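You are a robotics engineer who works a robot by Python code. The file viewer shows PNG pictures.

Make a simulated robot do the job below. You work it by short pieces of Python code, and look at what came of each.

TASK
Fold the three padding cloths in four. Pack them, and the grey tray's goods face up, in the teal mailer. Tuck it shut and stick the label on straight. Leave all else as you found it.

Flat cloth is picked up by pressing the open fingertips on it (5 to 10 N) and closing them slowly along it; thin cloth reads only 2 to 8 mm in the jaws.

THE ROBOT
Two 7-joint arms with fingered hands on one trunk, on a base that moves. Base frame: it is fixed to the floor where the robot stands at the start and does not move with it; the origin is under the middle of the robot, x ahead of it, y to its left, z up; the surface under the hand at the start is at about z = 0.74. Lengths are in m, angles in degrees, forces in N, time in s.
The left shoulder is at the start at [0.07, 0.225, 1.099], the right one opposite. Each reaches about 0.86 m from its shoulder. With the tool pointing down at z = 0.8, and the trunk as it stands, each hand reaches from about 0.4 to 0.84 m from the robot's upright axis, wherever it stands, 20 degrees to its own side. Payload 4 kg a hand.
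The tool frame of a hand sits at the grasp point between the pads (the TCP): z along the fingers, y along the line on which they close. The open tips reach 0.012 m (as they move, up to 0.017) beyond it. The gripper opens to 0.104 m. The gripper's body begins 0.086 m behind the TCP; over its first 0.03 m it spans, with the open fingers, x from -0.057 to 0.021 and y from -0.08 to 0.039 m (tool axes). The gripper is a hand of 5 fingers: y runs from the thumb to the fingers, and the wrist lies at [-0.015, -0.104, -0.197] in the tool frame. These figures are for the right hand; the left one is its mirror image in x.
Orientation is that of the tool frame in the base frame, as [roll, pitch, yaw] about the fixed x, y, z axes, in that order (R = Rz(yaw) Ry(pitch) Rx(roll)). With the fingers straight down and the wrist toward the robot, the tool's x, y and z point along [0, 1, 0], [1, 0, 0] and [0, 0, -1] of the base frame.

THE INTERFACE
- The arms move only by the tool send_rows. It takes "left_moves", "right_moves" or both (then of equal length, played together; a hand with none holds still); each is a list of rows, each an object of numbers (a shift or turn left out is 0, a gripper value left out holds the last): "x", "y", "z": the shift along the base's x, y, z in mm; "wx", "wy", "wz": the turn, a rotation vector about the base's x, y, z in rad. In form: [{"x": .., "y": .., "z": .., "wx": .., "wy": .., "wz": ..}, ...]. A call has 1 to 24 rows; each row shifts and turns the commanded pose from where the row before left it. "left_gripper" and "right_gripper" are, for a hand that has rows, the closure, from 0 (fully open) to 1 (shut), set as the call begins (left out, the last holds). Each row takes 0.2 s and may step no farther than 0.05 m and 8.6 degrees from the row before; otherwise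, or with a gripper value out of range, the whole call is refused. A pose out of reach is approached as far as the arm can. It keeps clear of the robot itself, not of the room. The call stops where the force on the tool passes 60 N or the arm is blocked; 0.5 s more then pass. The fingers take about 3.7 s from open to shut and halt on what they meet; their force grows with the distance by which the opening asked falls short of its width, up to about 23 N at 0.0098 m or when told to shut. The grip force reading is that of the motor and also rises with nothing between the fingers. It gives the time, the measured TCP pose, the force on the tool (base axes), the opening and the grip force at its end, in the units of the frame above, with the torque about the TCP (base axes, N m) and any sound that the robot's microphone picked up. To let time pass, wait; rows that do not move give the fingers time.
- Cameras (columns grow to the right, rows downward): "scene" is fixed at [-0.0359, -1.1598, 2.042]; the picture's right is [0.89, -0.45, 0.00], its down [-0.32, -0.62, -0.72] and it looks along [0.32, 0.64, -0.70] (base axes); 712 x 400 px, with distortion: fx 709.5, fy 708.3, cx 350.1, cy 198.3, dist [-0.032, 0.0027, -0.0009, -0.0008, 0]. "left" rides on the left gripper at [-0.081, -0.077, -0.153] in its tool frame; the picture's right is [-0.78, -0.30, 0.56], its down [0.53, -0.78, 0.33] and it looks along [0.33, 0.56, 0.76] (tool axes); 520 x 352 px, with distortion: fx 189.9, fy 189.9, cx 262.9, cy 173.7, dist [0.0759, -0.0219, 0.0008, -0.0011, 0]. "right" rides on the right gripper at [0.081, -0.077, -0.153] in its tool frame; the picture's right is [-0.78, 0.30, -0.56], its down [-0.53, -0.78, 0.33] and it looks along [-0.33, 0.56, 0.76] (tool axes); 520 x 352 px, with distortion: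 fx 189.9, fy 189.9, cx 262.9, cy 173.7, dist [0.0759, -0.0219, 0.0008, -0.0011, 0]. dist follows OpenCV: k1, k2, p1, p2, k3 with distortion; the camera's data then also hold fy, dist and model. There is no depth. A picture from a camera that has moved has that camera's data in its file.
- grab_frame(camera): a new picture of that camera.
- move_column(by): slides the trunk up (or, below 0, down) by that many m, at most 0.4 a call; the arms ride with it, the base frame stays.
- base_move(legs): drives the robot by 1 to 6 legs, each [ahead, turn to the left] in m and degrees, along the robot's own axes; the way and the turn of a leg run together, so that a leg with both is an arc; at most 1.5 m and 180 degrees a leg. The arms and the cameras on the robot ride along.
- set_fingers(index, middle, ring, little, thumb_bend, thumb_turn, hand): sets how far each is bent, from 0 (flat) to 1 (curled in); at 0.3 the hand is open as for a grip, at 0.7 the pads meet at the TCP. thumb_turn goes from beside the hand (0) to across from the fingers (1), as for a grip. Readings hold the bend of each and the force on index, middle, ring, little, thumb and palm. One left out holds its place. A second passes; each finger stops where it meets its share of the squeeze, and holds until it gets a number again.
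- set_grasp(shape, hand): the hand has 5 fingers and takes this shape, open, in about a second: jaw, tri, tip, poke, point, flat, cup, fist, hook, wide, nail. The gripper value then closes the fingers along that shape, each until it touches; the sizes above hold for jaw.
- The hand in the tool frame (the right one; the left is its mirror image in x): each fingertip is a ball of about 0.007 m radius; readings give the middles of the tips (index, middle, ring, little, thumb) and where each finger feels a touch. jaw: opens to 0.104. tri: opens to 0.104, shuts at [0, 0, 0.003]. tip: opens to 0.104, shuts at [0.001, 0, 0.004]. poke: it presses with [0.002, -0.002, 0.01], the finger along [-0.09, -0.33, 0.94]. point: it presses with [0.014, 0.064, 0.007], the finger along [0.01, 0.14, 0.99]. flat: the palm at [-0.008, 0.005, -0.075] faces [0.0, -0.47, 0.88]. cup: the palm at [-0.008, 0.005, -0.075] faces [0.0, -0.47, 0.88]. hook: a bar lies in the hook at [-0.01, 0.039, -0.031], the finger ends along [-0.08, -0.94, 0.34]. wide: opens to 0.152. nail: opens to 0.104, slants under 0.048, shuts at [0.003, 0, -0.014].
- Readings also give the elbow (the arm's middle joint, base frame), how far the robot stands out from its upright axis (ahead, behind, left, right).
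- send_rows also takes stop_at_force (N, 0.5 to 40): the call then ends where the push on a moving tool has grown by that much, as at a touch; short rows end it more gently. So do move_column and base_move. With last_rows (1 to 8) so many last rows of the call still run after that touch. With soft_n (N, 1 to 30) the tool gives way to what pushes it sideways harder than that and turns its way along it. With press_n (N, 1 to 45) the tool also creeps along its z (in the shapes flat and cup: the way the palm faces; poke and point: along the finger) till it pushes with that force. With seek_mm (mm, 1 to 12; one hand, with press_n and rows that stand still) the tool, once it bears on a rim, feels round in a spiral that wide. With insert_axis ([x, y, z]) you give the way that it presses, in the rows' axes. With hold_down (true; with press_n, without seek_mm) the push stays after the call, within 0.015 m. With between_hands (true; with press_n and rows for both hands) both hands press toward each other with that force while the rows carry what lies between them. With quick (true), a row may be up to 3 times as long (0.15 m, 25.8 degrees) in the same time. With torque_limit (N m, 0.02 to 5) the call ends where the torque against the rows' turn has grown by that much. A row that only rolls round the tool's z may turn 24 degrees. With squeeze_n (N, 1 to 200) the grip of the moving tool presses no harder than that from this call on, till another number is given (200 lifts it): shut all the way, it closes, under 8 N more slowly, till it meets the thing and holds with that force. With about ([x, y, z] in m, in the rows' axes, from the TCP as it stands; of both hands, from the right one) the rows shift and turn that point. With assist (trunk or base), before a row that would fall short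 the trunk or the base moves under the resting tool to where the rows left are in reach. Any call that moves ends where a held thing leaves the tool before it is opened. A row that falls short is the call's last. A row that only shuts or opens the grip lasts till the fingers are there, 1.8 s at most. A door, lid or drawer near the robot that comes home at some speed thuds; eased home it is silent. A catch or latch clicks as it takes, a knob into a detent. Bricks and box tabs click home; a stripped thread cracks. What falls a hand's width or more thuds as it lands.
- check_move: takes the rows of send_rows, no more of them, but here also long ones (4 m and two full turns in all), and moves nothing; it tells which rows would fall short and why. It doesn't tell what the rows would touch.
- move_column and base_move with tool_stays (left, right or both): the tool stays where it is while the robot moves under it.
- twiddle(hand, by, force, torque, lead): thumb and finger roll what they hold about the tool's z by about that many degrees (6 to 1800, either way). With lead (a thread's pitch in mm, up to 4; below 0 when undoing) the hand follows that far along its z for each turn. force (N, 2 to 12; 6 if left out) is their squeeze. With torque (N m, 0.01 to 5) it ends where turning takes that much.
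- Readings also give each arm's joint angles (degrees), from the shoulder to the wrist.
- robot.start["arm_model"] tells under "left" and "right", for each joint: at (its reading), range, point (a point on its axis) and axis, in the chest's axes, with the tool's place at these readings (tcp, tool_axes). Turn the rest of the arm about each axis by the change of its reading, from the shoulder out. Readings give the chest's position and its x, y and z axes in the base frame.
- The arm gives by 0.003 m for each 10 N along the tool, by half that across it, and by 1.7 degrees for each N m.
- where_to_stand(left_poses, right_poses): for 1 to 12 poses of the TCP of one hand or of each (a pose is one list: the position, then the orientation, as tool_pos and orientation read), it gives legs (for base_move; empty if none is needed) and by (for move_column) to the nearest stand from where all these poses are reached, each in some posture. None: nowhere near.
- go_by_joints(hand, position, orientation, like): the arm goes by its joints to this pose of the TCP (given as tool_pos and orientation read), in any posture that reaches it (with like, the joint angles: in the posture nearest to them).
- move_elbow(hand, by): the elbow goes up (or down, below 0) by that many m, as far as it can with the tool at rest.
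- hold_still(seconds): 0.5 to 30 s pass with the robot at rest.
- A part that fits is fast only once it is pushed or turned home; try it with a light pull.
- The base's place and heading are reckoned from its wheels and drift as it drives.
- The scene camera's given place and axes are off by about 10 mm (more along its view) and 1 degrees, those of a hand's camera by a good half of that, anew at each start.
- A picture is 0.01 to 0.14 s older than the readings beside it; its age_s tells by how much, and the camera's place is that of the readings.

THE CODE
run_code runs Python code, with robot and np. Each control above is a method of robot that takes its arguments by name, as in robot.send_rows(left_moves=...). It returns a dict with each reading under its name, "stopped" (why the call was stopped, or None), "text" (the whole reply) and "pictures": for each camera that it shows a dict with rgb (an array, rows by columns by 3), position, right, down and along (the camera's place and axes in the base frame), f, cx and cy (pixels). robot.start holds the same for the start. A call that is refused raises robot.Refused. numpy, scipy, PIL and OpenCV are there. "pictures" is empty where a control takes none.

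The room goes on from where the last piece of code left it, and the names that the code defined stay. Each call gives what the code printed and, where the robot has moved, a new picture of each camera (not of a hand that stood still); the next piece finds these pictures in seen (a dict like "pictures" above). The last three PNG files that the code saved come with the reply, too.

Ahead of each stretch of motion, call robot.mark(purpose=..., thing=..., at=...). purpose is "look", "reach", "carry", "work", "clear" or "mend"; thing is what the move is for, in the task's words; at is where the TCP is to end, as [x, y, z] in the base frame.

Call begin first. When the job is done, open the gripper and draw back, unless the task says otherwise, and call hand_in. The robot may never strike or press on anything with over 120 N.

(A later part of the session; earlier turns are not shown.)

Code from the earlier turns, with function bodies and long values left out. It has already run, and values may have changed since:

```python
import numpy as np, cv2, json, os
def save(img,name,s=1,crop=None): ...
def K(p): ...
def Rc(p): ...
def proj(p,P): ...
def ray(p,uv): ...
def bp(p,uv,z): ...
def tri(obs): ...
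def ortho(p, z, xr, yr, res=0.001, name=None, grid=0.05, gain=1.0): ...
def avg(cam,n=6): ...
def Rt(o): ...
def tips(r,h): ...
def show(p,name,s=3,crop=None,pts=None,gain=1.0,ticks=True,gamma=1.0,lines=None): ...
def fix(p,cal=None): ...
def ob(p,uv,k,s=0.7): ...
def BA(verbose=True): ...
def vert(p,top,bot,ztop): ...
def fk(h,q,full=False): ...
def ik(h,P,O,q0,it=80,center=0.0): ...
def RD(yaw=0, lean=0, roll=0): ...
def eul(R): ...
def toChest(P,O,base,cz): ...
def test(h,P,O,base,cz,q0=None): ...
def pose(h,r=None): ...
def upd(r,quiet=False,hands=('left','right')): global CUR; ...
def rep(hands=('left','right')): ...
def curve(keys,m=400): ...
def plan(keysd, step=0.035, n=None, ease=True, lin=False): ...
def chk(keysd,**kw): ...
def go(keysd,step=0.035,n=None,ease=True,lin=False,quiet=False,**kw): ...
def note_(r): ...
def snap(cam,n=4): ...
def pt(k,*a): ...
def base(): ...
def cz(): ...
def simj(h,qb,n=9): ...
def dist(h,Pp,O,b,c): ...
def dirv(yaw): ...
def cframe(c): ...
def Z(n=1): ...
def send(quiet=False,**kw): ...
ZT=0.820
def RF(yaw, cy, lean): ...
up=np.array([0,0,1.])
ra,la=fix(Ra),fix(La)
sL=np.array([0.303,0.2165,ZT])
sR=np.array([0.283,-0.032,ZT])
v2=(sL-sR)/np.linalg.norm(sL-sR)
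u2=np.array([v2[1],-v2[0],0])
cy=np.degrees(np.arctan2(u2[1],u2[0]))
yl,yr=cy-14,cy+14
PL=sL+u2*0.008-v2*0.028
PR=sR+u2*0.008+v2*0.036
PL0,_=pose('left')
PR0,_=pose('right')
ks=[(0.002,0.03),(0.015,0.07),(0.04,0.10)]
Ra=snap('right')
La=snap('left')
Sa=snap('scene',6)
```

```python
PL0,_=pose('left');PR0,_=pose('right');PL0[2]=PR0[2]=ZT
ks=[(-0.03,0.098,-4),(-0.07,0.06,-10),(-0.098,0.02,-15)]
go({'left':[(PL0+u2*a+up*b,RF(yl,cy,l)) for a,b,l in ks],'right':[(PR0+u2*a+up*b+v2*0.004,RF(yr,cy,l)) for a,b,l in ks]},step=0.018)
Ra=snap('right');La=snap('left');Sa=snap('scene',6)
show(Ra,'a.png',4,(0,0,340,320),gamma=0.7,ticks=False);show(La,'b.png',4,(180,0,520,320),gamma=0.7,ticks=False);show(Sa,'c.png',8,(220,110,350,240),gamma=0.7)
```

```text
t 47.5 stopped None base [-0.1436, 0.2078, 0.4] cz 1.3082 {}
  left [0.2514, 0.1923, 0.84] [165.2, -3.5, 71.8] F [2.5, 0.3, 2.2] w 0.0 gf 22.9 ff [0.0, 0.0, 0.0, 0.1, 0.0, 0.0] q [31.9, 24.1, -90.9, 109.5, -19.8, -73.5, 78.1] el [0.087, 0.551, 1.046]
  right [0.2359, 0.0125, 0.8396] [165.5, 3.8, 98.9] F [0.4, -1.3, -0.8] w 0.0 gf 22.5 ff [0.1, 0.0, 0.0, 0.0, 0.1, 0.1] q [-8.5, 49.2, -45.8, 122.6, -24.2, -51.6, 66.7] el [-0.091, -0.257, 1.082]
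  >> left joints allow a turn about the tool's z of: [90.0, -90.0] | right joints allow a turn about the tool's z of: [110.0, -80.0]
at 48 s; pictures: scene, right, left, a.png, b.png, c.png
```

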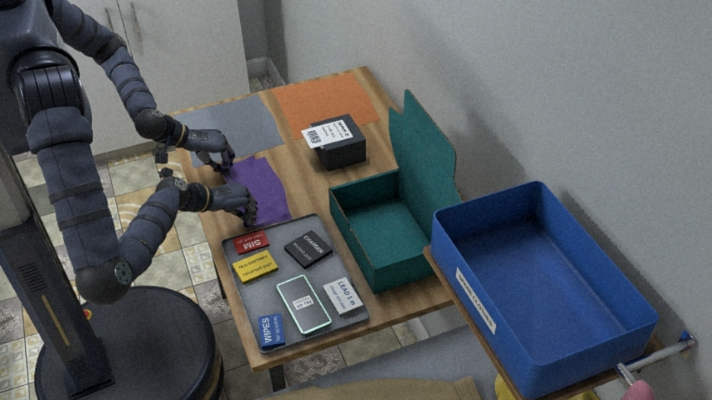

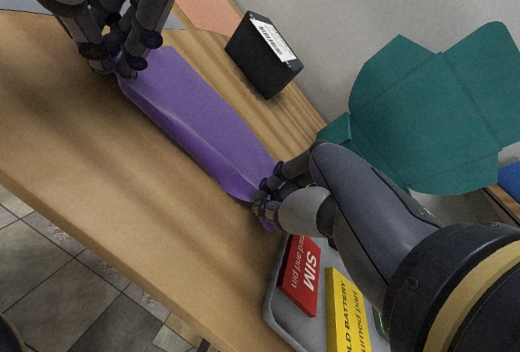

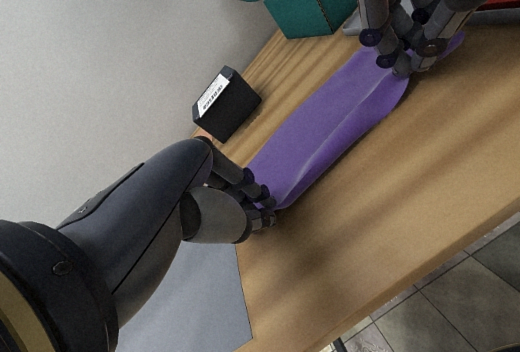

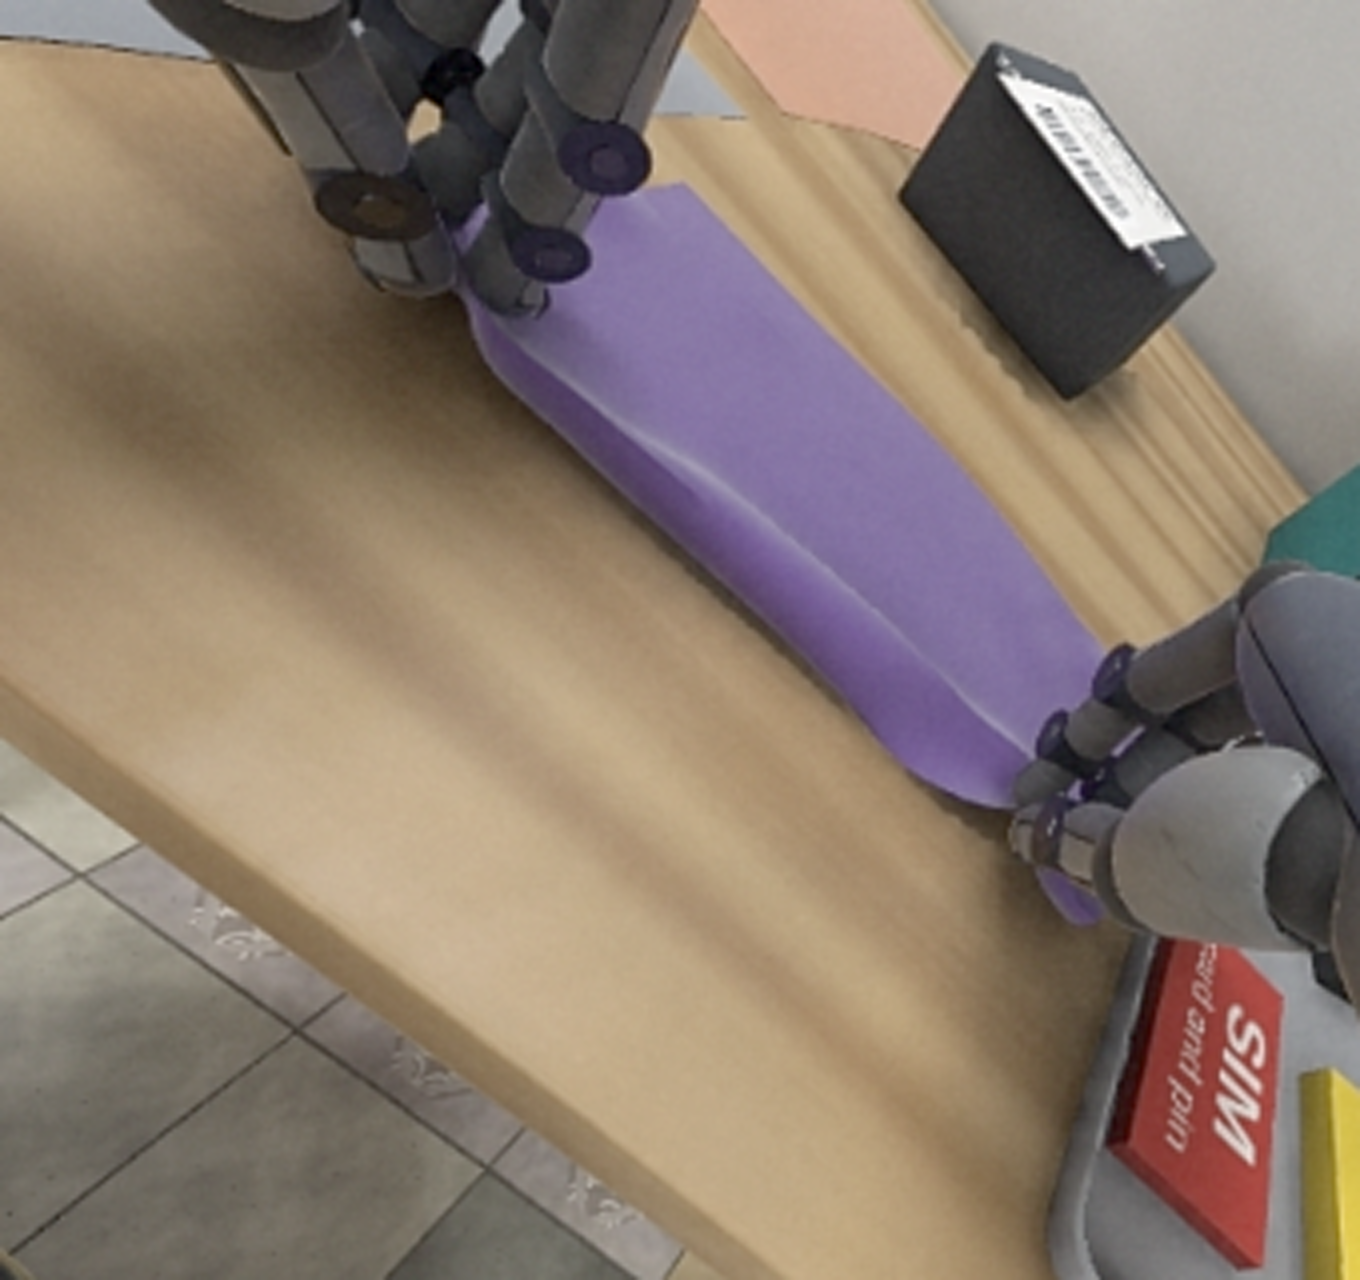

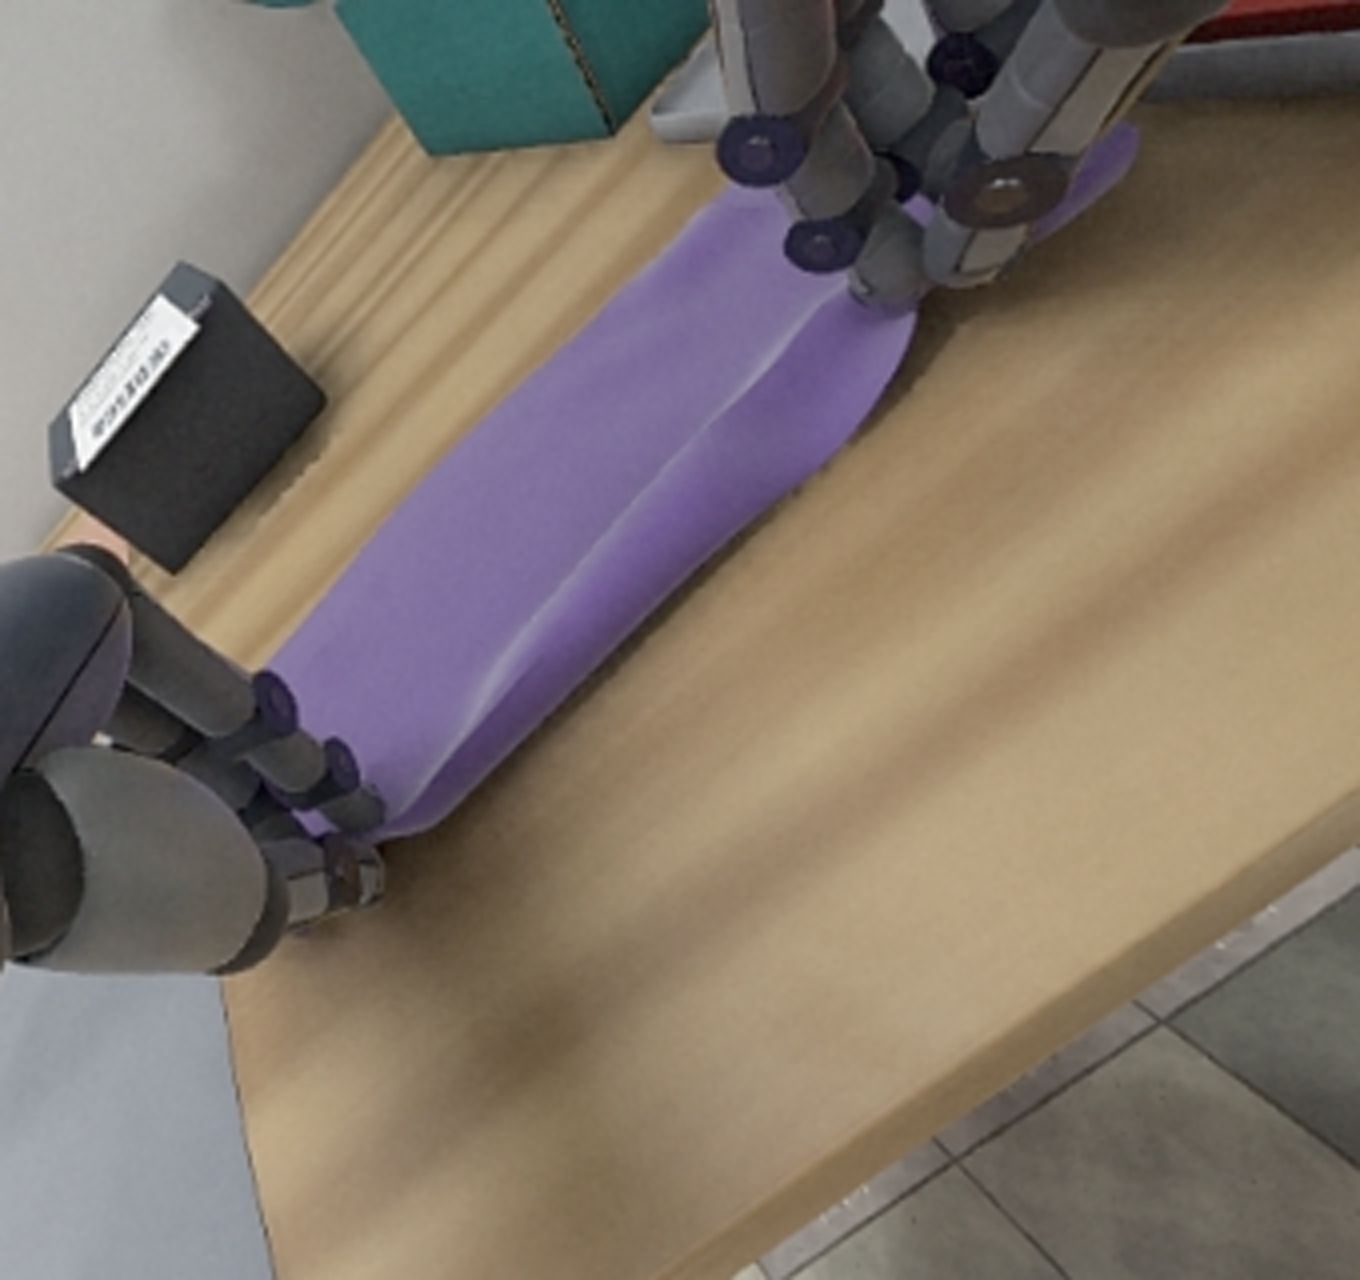

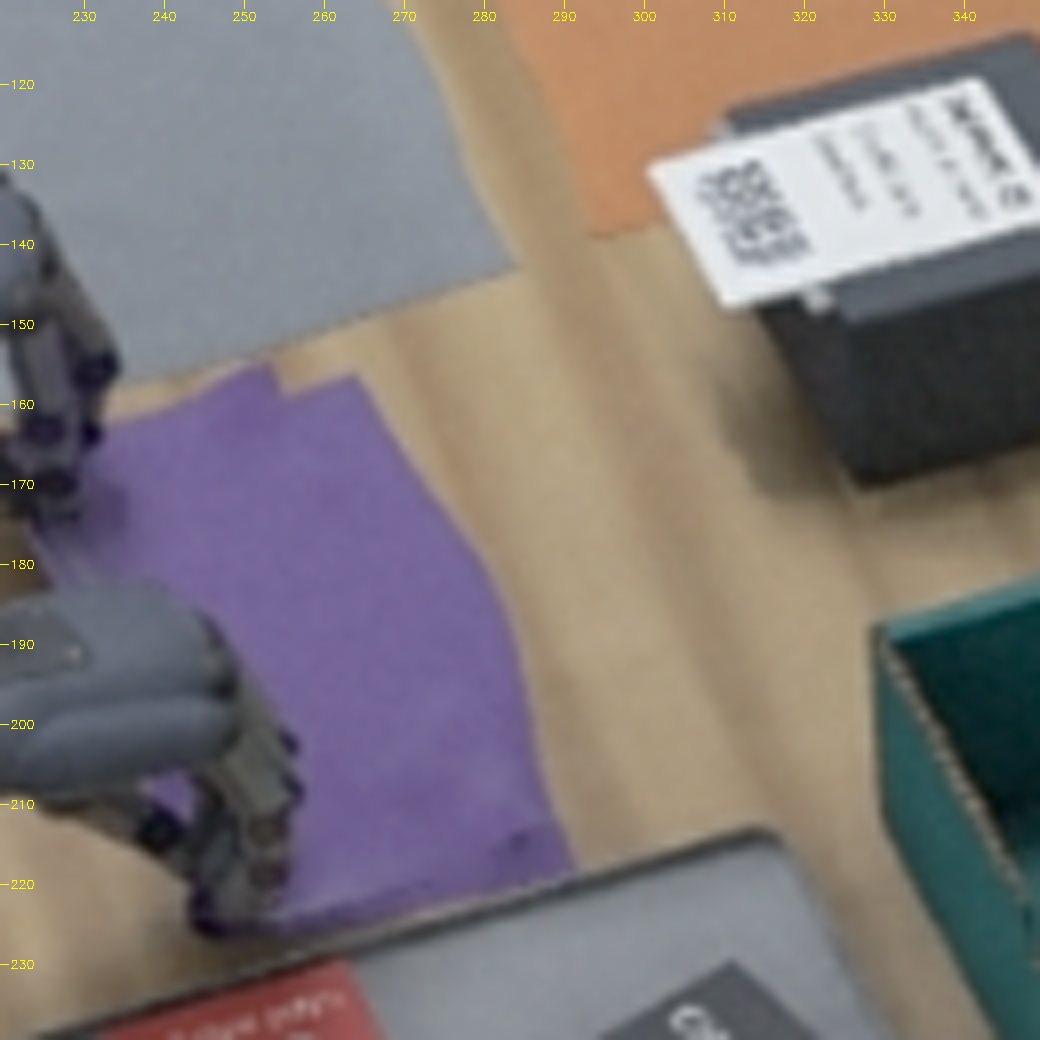

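```python
robot.mark(purpose='clear',thing='purple padding cloth',at=[0.3,0.01,0.92])
send(True,left_moves=Z(3),right_moves=Z(3),left_gripper=0.66,right_gripper=0.66)
PL0,_=pose('left');PR0,_=pose('right')
go({'left':[(PL0+up*0.03,RF(yl,cy,-14)),(PL0+up*0.075+u2*0.06+v2*0.01,RD(yl-10))],'right':[(PR0+up*0.03,RF(yr,cy,-14)),(PR0+up*0.075+u2*0.07,RD(yr+10))]},step=0.022)
Ra=snap('right');La=snap('left');Sa=snap('scene',6)
show(Ra,'a.png',4,(0,0,340,320),gamma=0.7,ticks=False);show(La,'b.png',4,(180,0,520,320),gamma=0.7,ticks=False)
ortho(fix(Ra),ZT+.004,(0.18,0.43),(-0.08,0.28),0.0003,'c.png',gain=1.5)
```

```text
t 51.6 stopped None base [-0.1436, 0.2078, 0.4] cz 1.3077 {}
  left [0.3115, 0.1977, 0.9137] [179.9, -0.4, 61.7] F [0.3, 0.2, -0.4] w 0.0358 gf 0.1 ff [0.1, 0.0, 0.0, 0.0, 0.0, 0.0] q [49.2, 26.1, -81.5, 110.1, 21.9, -70.3, 56.4] el [0.157, 0.562, 1.111]
  right [0.3054, 0.0073, 0.9148] [179.7, -0.1, 109.4] F [0.0, -1.1, -0.6] w 0.0349 gf 0.1 ff [0.0, 0.0, 0.0, 0.0, 0.1, 0.0] q [19.5, 55.0, -46.5, 121.9, 28.4, -59.7, 39.0] el [0.009, -0.278, 1.123]
  >> left joints allow a turn about the tool's z of: [210.0, -120.0] | right joints allow a turn about the tool's z of: [70.0, -220.0]
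at 52 s; pictures: scene, right, left, a.png, b.png, c.png
```

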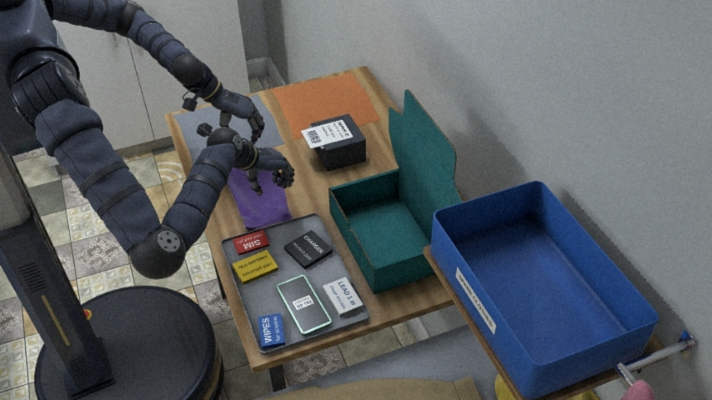

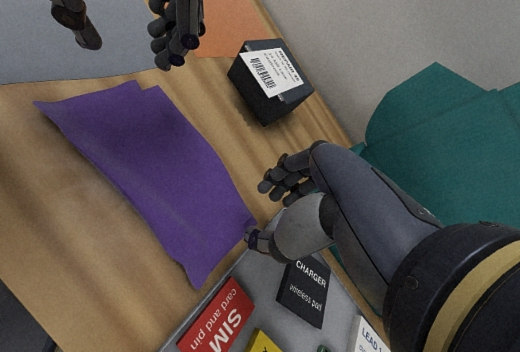

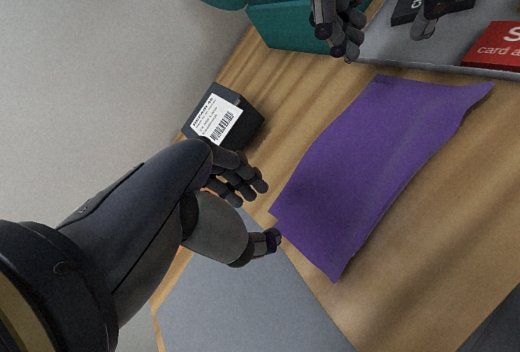

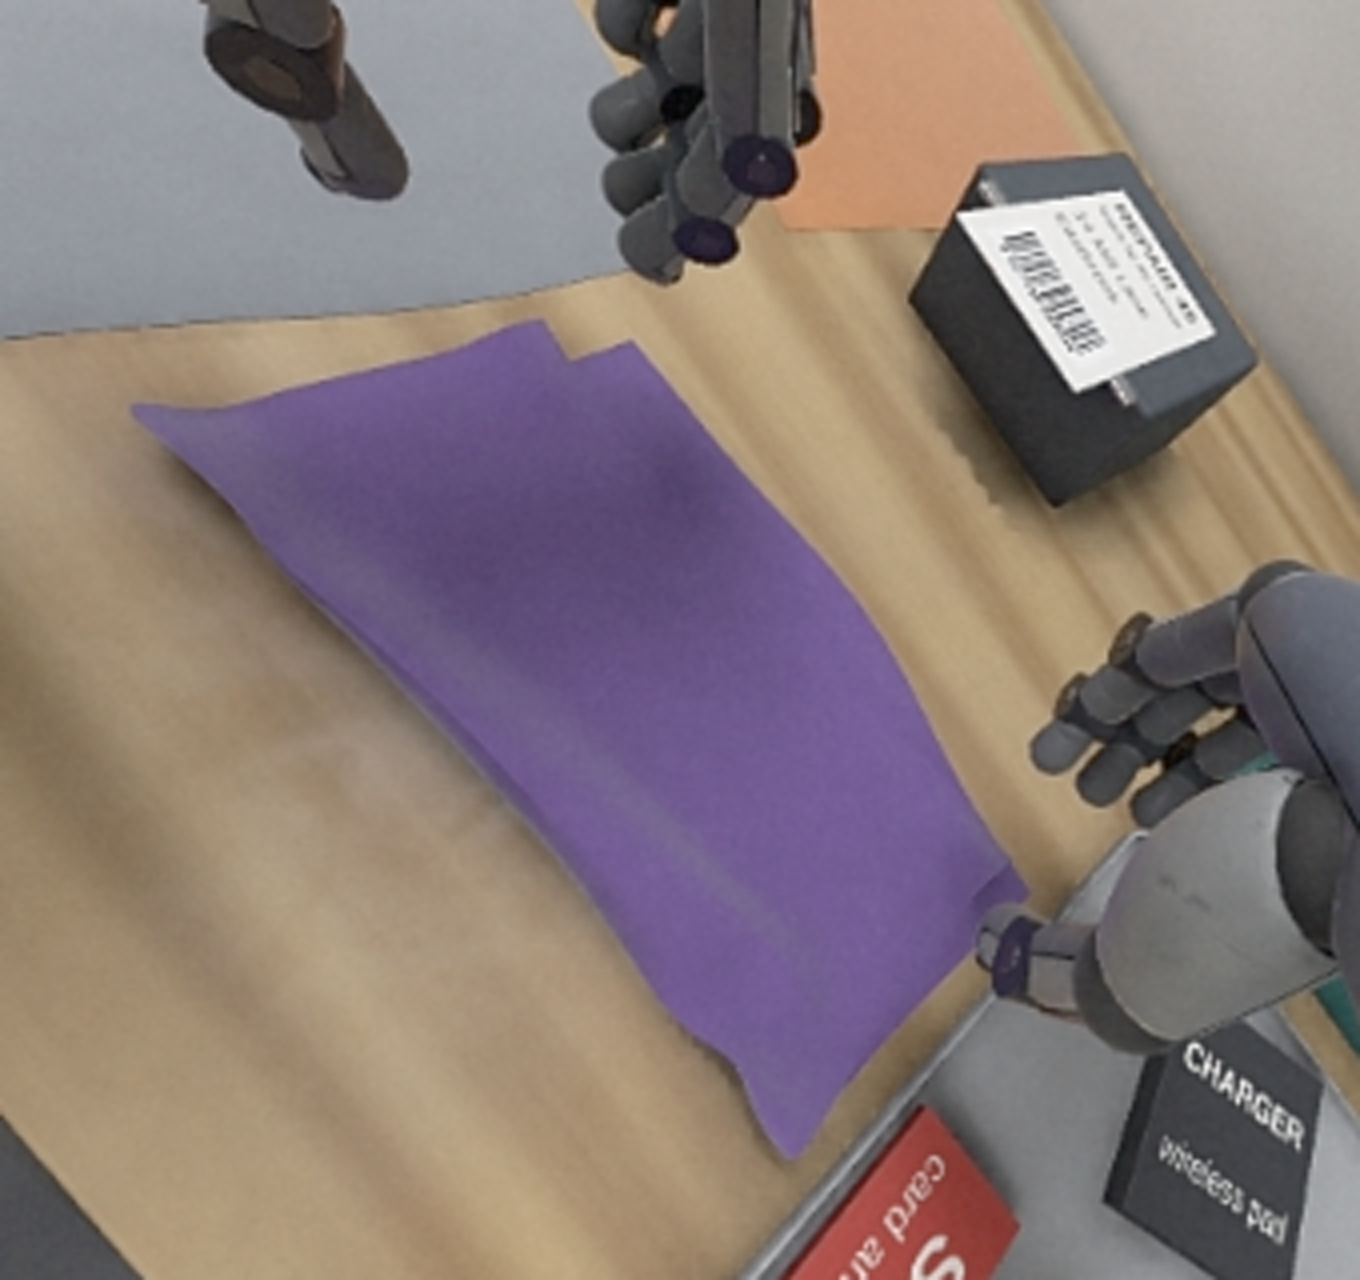

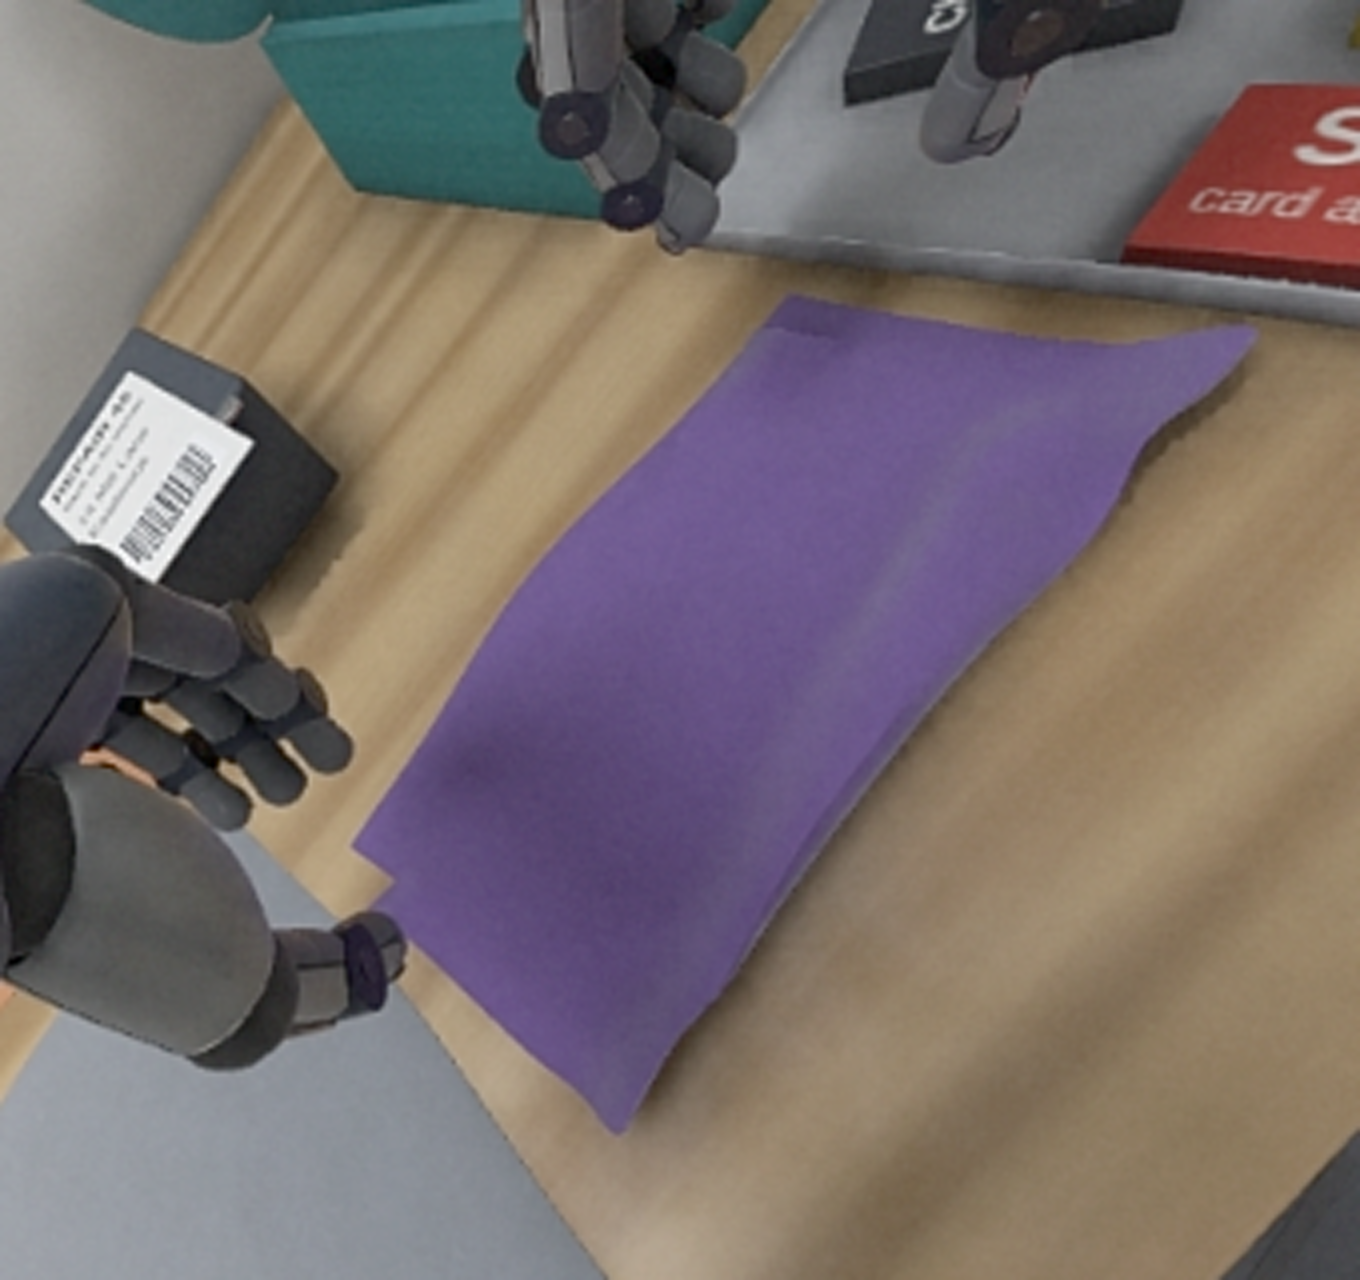

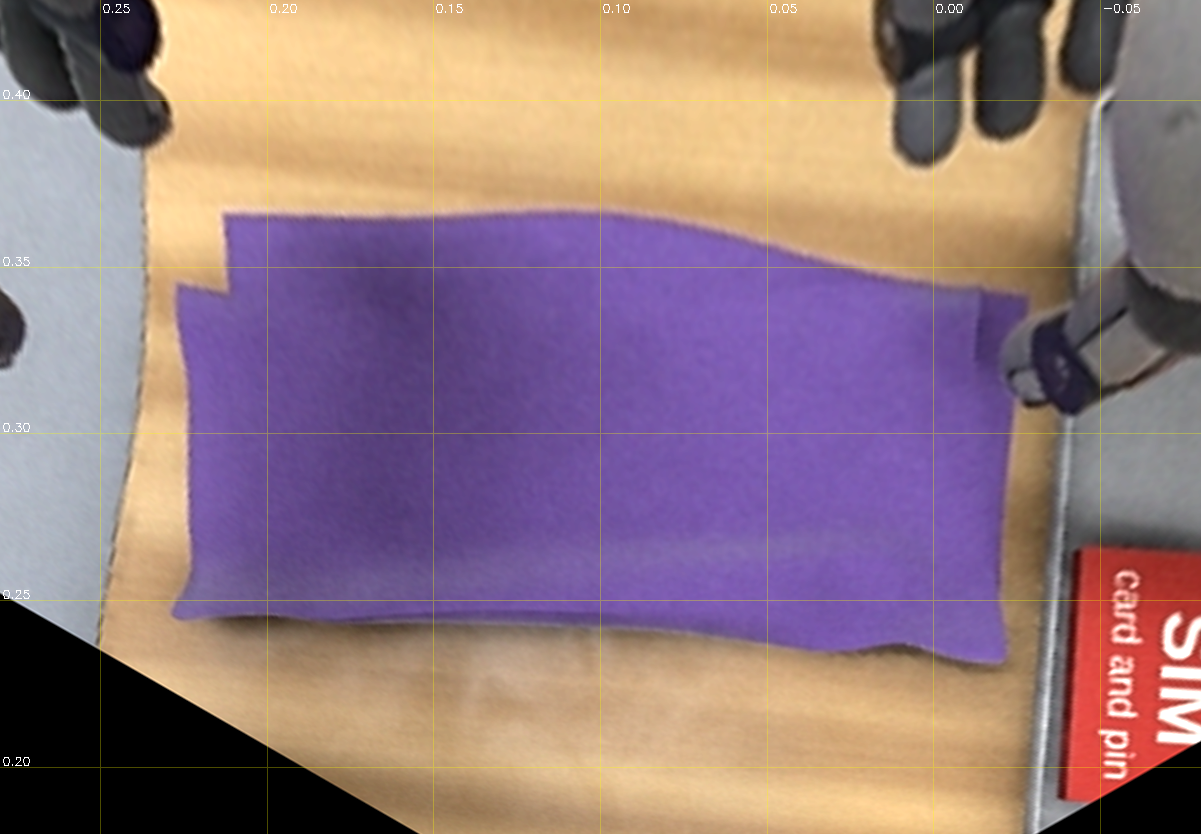

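```python
PC=np.array([0.303,0.097,ZT]); yc=-3.5
K2={'left':[((0.32,0.30,0.93),RD(-26)),((0.325,0.39,0.93),RD(-22)),((0.325,0.44,0.92),RD(-20))],
    'right':[((0.305,0.04,0.91),RD(45)),(PC+[0,-0.005,0.05],RD(90+yc-8)),(PC+up*0.02,RD(90+yc))]}
chk(K2)
robot.mark(purpose='reach',thing='purple padding cloth',at=[*PC[:2],0.834])
go(K2,step=0.035,right_gripper=0.6)
robot.mark(purpose='work',thing='purple padding cloth',at=[*PC[:2],0.834])
send(True,right_moves=Z(4),press_n=8)
send(right_moves=Z(9),press_n=8,right_gripper=1.0)
P0,R0_=pose('right')
go({'right':[(P0+up*0.05,RD(90+yc))]},step=0.015)
Ra=snap('right');La=snap('left');Sa=snap('scene',6)
show(Ra,'a.png',3,gamma=0.7,ticks=False);show(La,'b.png',5,(250,0,520,220),gamma=0.7,ticks=False);show(Sa,'c.png',8,(190,120,320,250),gamma=0.7)
```

```text
12 rows: every row is in reach
left fingertips at the last pose, as now bent (base frame): [[0.347, 0.426, 0.917], [0.353, 0.441, 0.917], [0.358, 0.457, 0.92], [0.366, 0.471, 0.933], [0.301, 0.449, 0.918]]
right fingertips at the last pose, as now bent (base frame): [[0.299, 0.122, 0.836], [0.316, 0.121, 0.836], [0.333, 0.121, 0.84], [0.348, 0.121, 0.852], [0.302, 0.071, 0.837]]
t 54.5 stopped None base [-0.1436, 0.2078, 0.4] cz 1.3084 {}
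  left [0.3257, 0.44, 0.9201] [179.9, 0.1, 69.6] F [0.4, 0.2, 0.8] w 0.0358 gf 0.1 ff [0.0, 0.0, 0.0, 0.0, 0.0, 0.0] q [47.0, 64.1, -76.6, 117.4, 34.5, -47.2, 47.4] el [0.044, 0.723, 1.202]
  right [0.3033, 0.097, 0.8394] [-179.8, 0.1, 176.5] F [-0.8, 0.5, -0.6] w 0.0403 gf 0.1 ff [0.0, 0.0, 0.0, 0.0, 0.1, 0.1] q [38.4, 41.3, -66.3, 92.9, 80.7, -52.1, -51.2] el [0.096, -0.219, 1.11]
  >> left joints allow a turn about the tool's z of: [200.0, -130.0] | right joints allow a turn about the tool's z of: [170.0, -150.0]
t 59.5 stopped None base [-0.1436, 0.2078, 0.4] cz 1.3084 {}
  right [0.3043, 0.098, 0.8325] [-179.9, 0.3, 176.3] F [-0.9, -0.5, 7.2] w 0.0 gf 22.7 ff [0.0, 0.1, 0.0, 0.1, 0.0, 0.0] q [37.8, 40.6, -66.3, 91.6, 80.6, -51.5, -52.2] el [0.096, -0.216, 1.106]
  >> left_mean force: [0.82, -0.77, -1.04] | right_mean force: [-0.93, -0.53, 7.74] | right joints allow a turn about the tool's z of: [170.0, -150.0]
t 60.9 stopped None base [-0.1436, 0.2078, 0.4] cz 1.3084 {}
  right [0.3032, 0.0969, 0.8782] [-179.9, -0.4, 176.8] F [0.1, 0.2, -1.5] w 0.0 gf 22.4 ff [0.1, 0.1, 0.0, 0.1, 0.1, 0.1] q [40.7, 43.3, -64.7, 97.8, 81.6, -56.0, -47.5] el [0.1, -0.228, 1.122]
  >> right joints allow a turn about the tool's z of: [160.0, -160.0]
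at 61 s; pictures: scene, right, left, a.png, b.png, c.png
```

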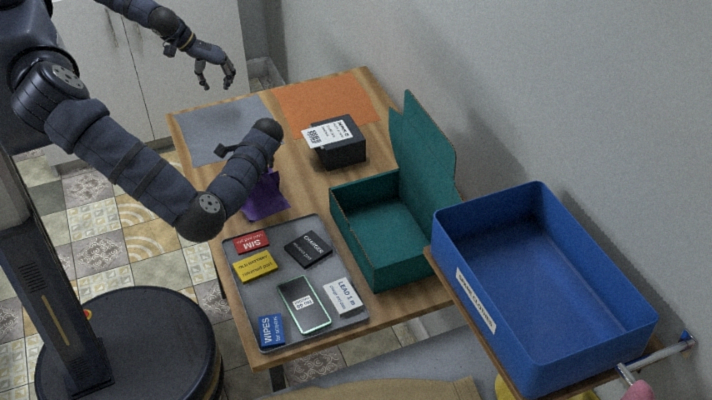

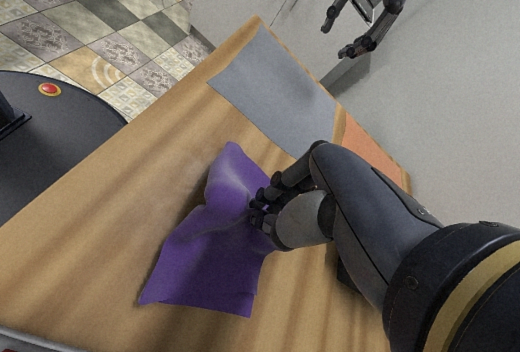

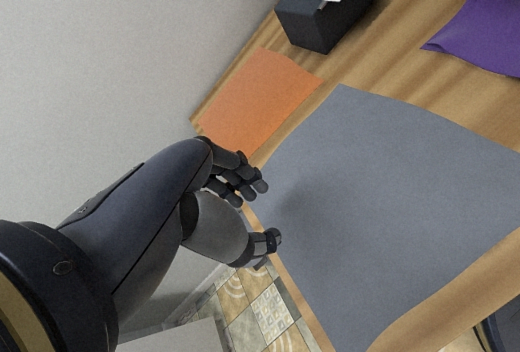

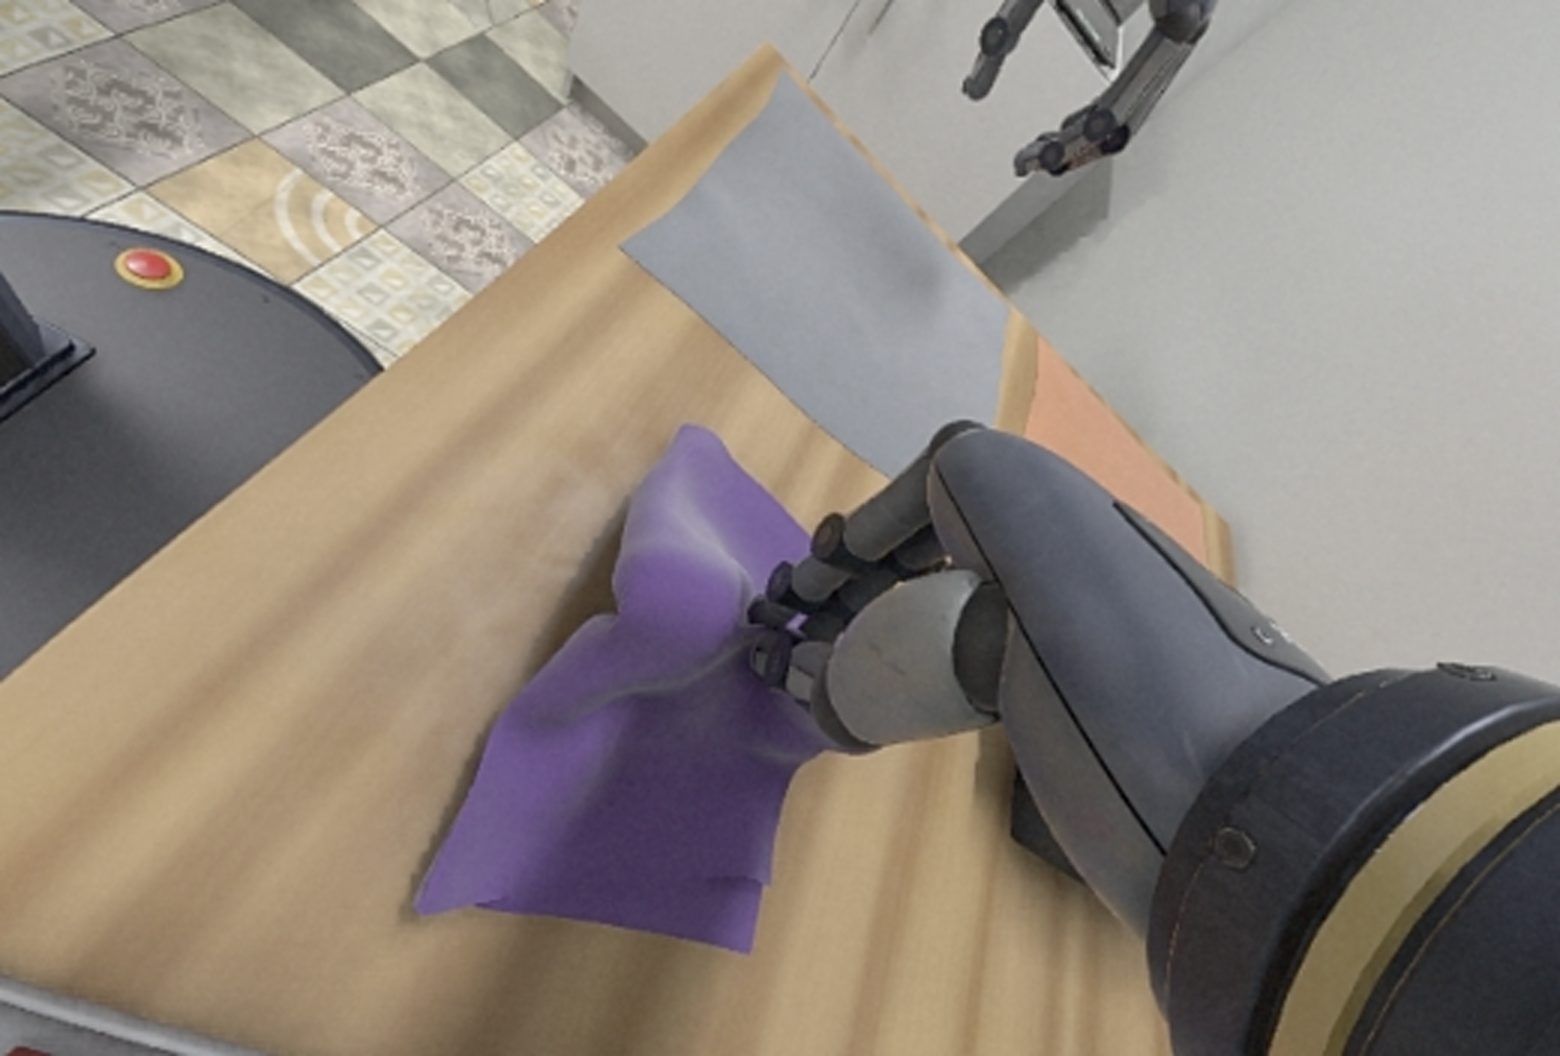

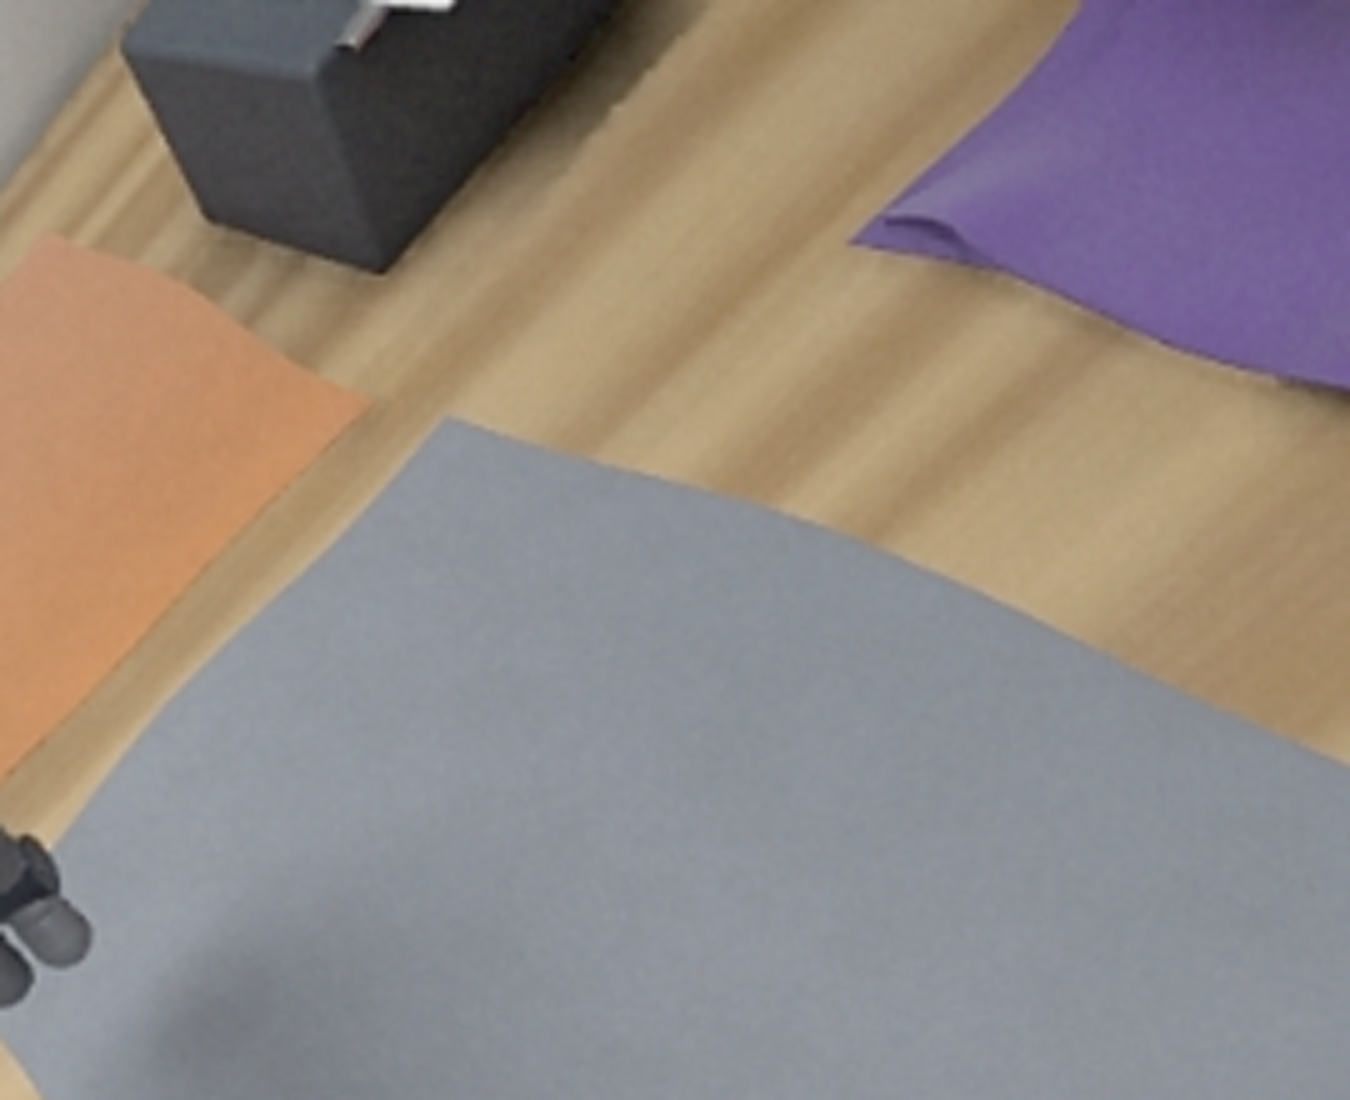

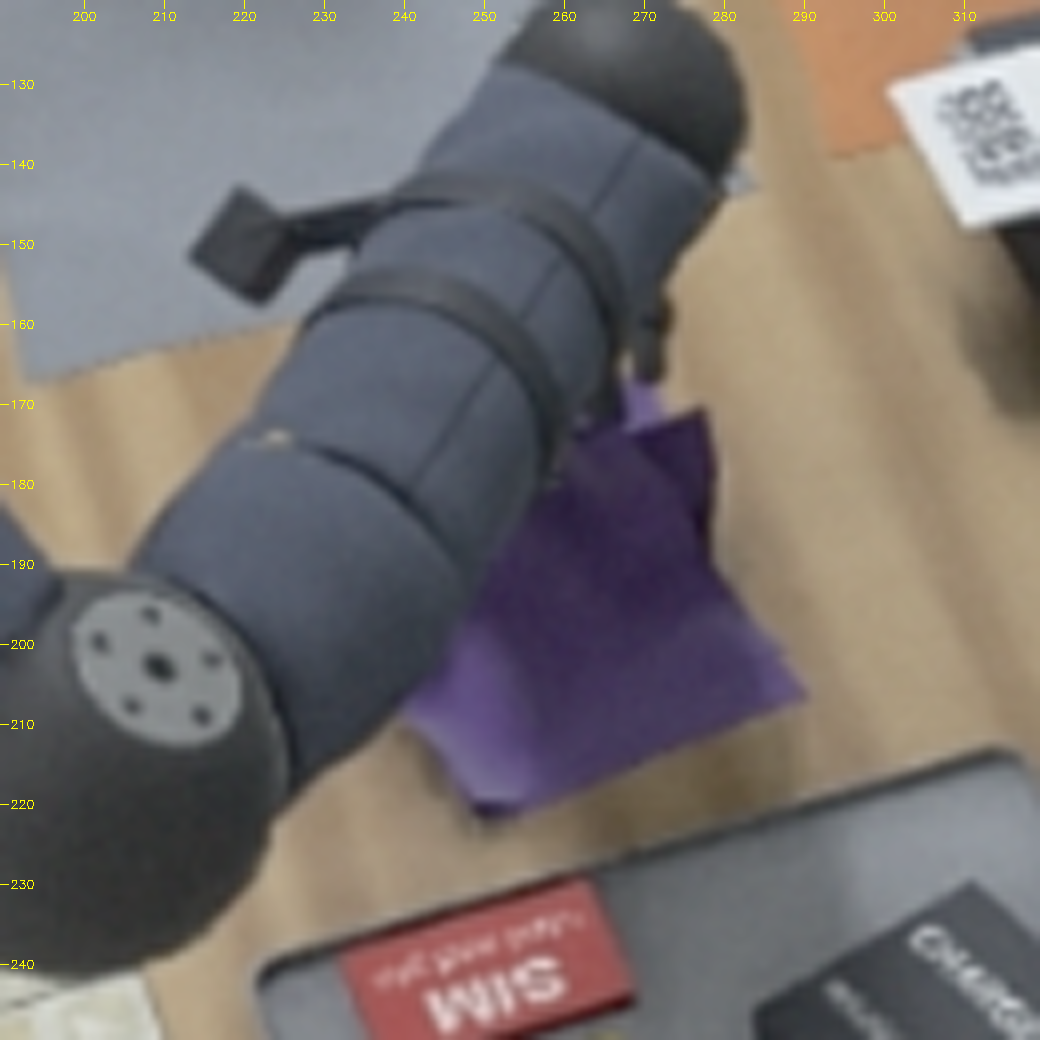

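```python
P0,R0_=pose('right')
go({'right':[(np.array([P0[0],P0[1],0.962]),RD(90+yc))]},step=0.018)
Ra=snap('right');La=snap('left');Sa=snap('scene',6)
show(Ra,'a.png',5,(110,100,370,352),gamma=0.6,ticks=False);show(La,'b.png',5,(250,0,520,220),gamma=0.7,ticks=False);show(Sa,'c.png',8,(190,110,320,240),gamma=0.6)
```

```text
t 62.5 stopped None base [-0.1436, 0.2078, 0.4] cz 1.3084 {}
  right [0.3036, 0.0971, 0.9619] [-179.9, -0.2, 176.3] F [0.6, 0.5, -1.3] w 0.0 gf 23.4 ff [0.0, 0.0, 0.1, 0.1, 0.0, 0.0] q [46.6, 46.6, -61.0, 107.0, 83.8, -63.2, -38.6] el [0.109, -0.2431, 1.151]
  >> right joints allow a turn about the tool's z of: [120.0, -160.0]
at 64 s; pictures: scene, right, a.png, b.png, c.png
```

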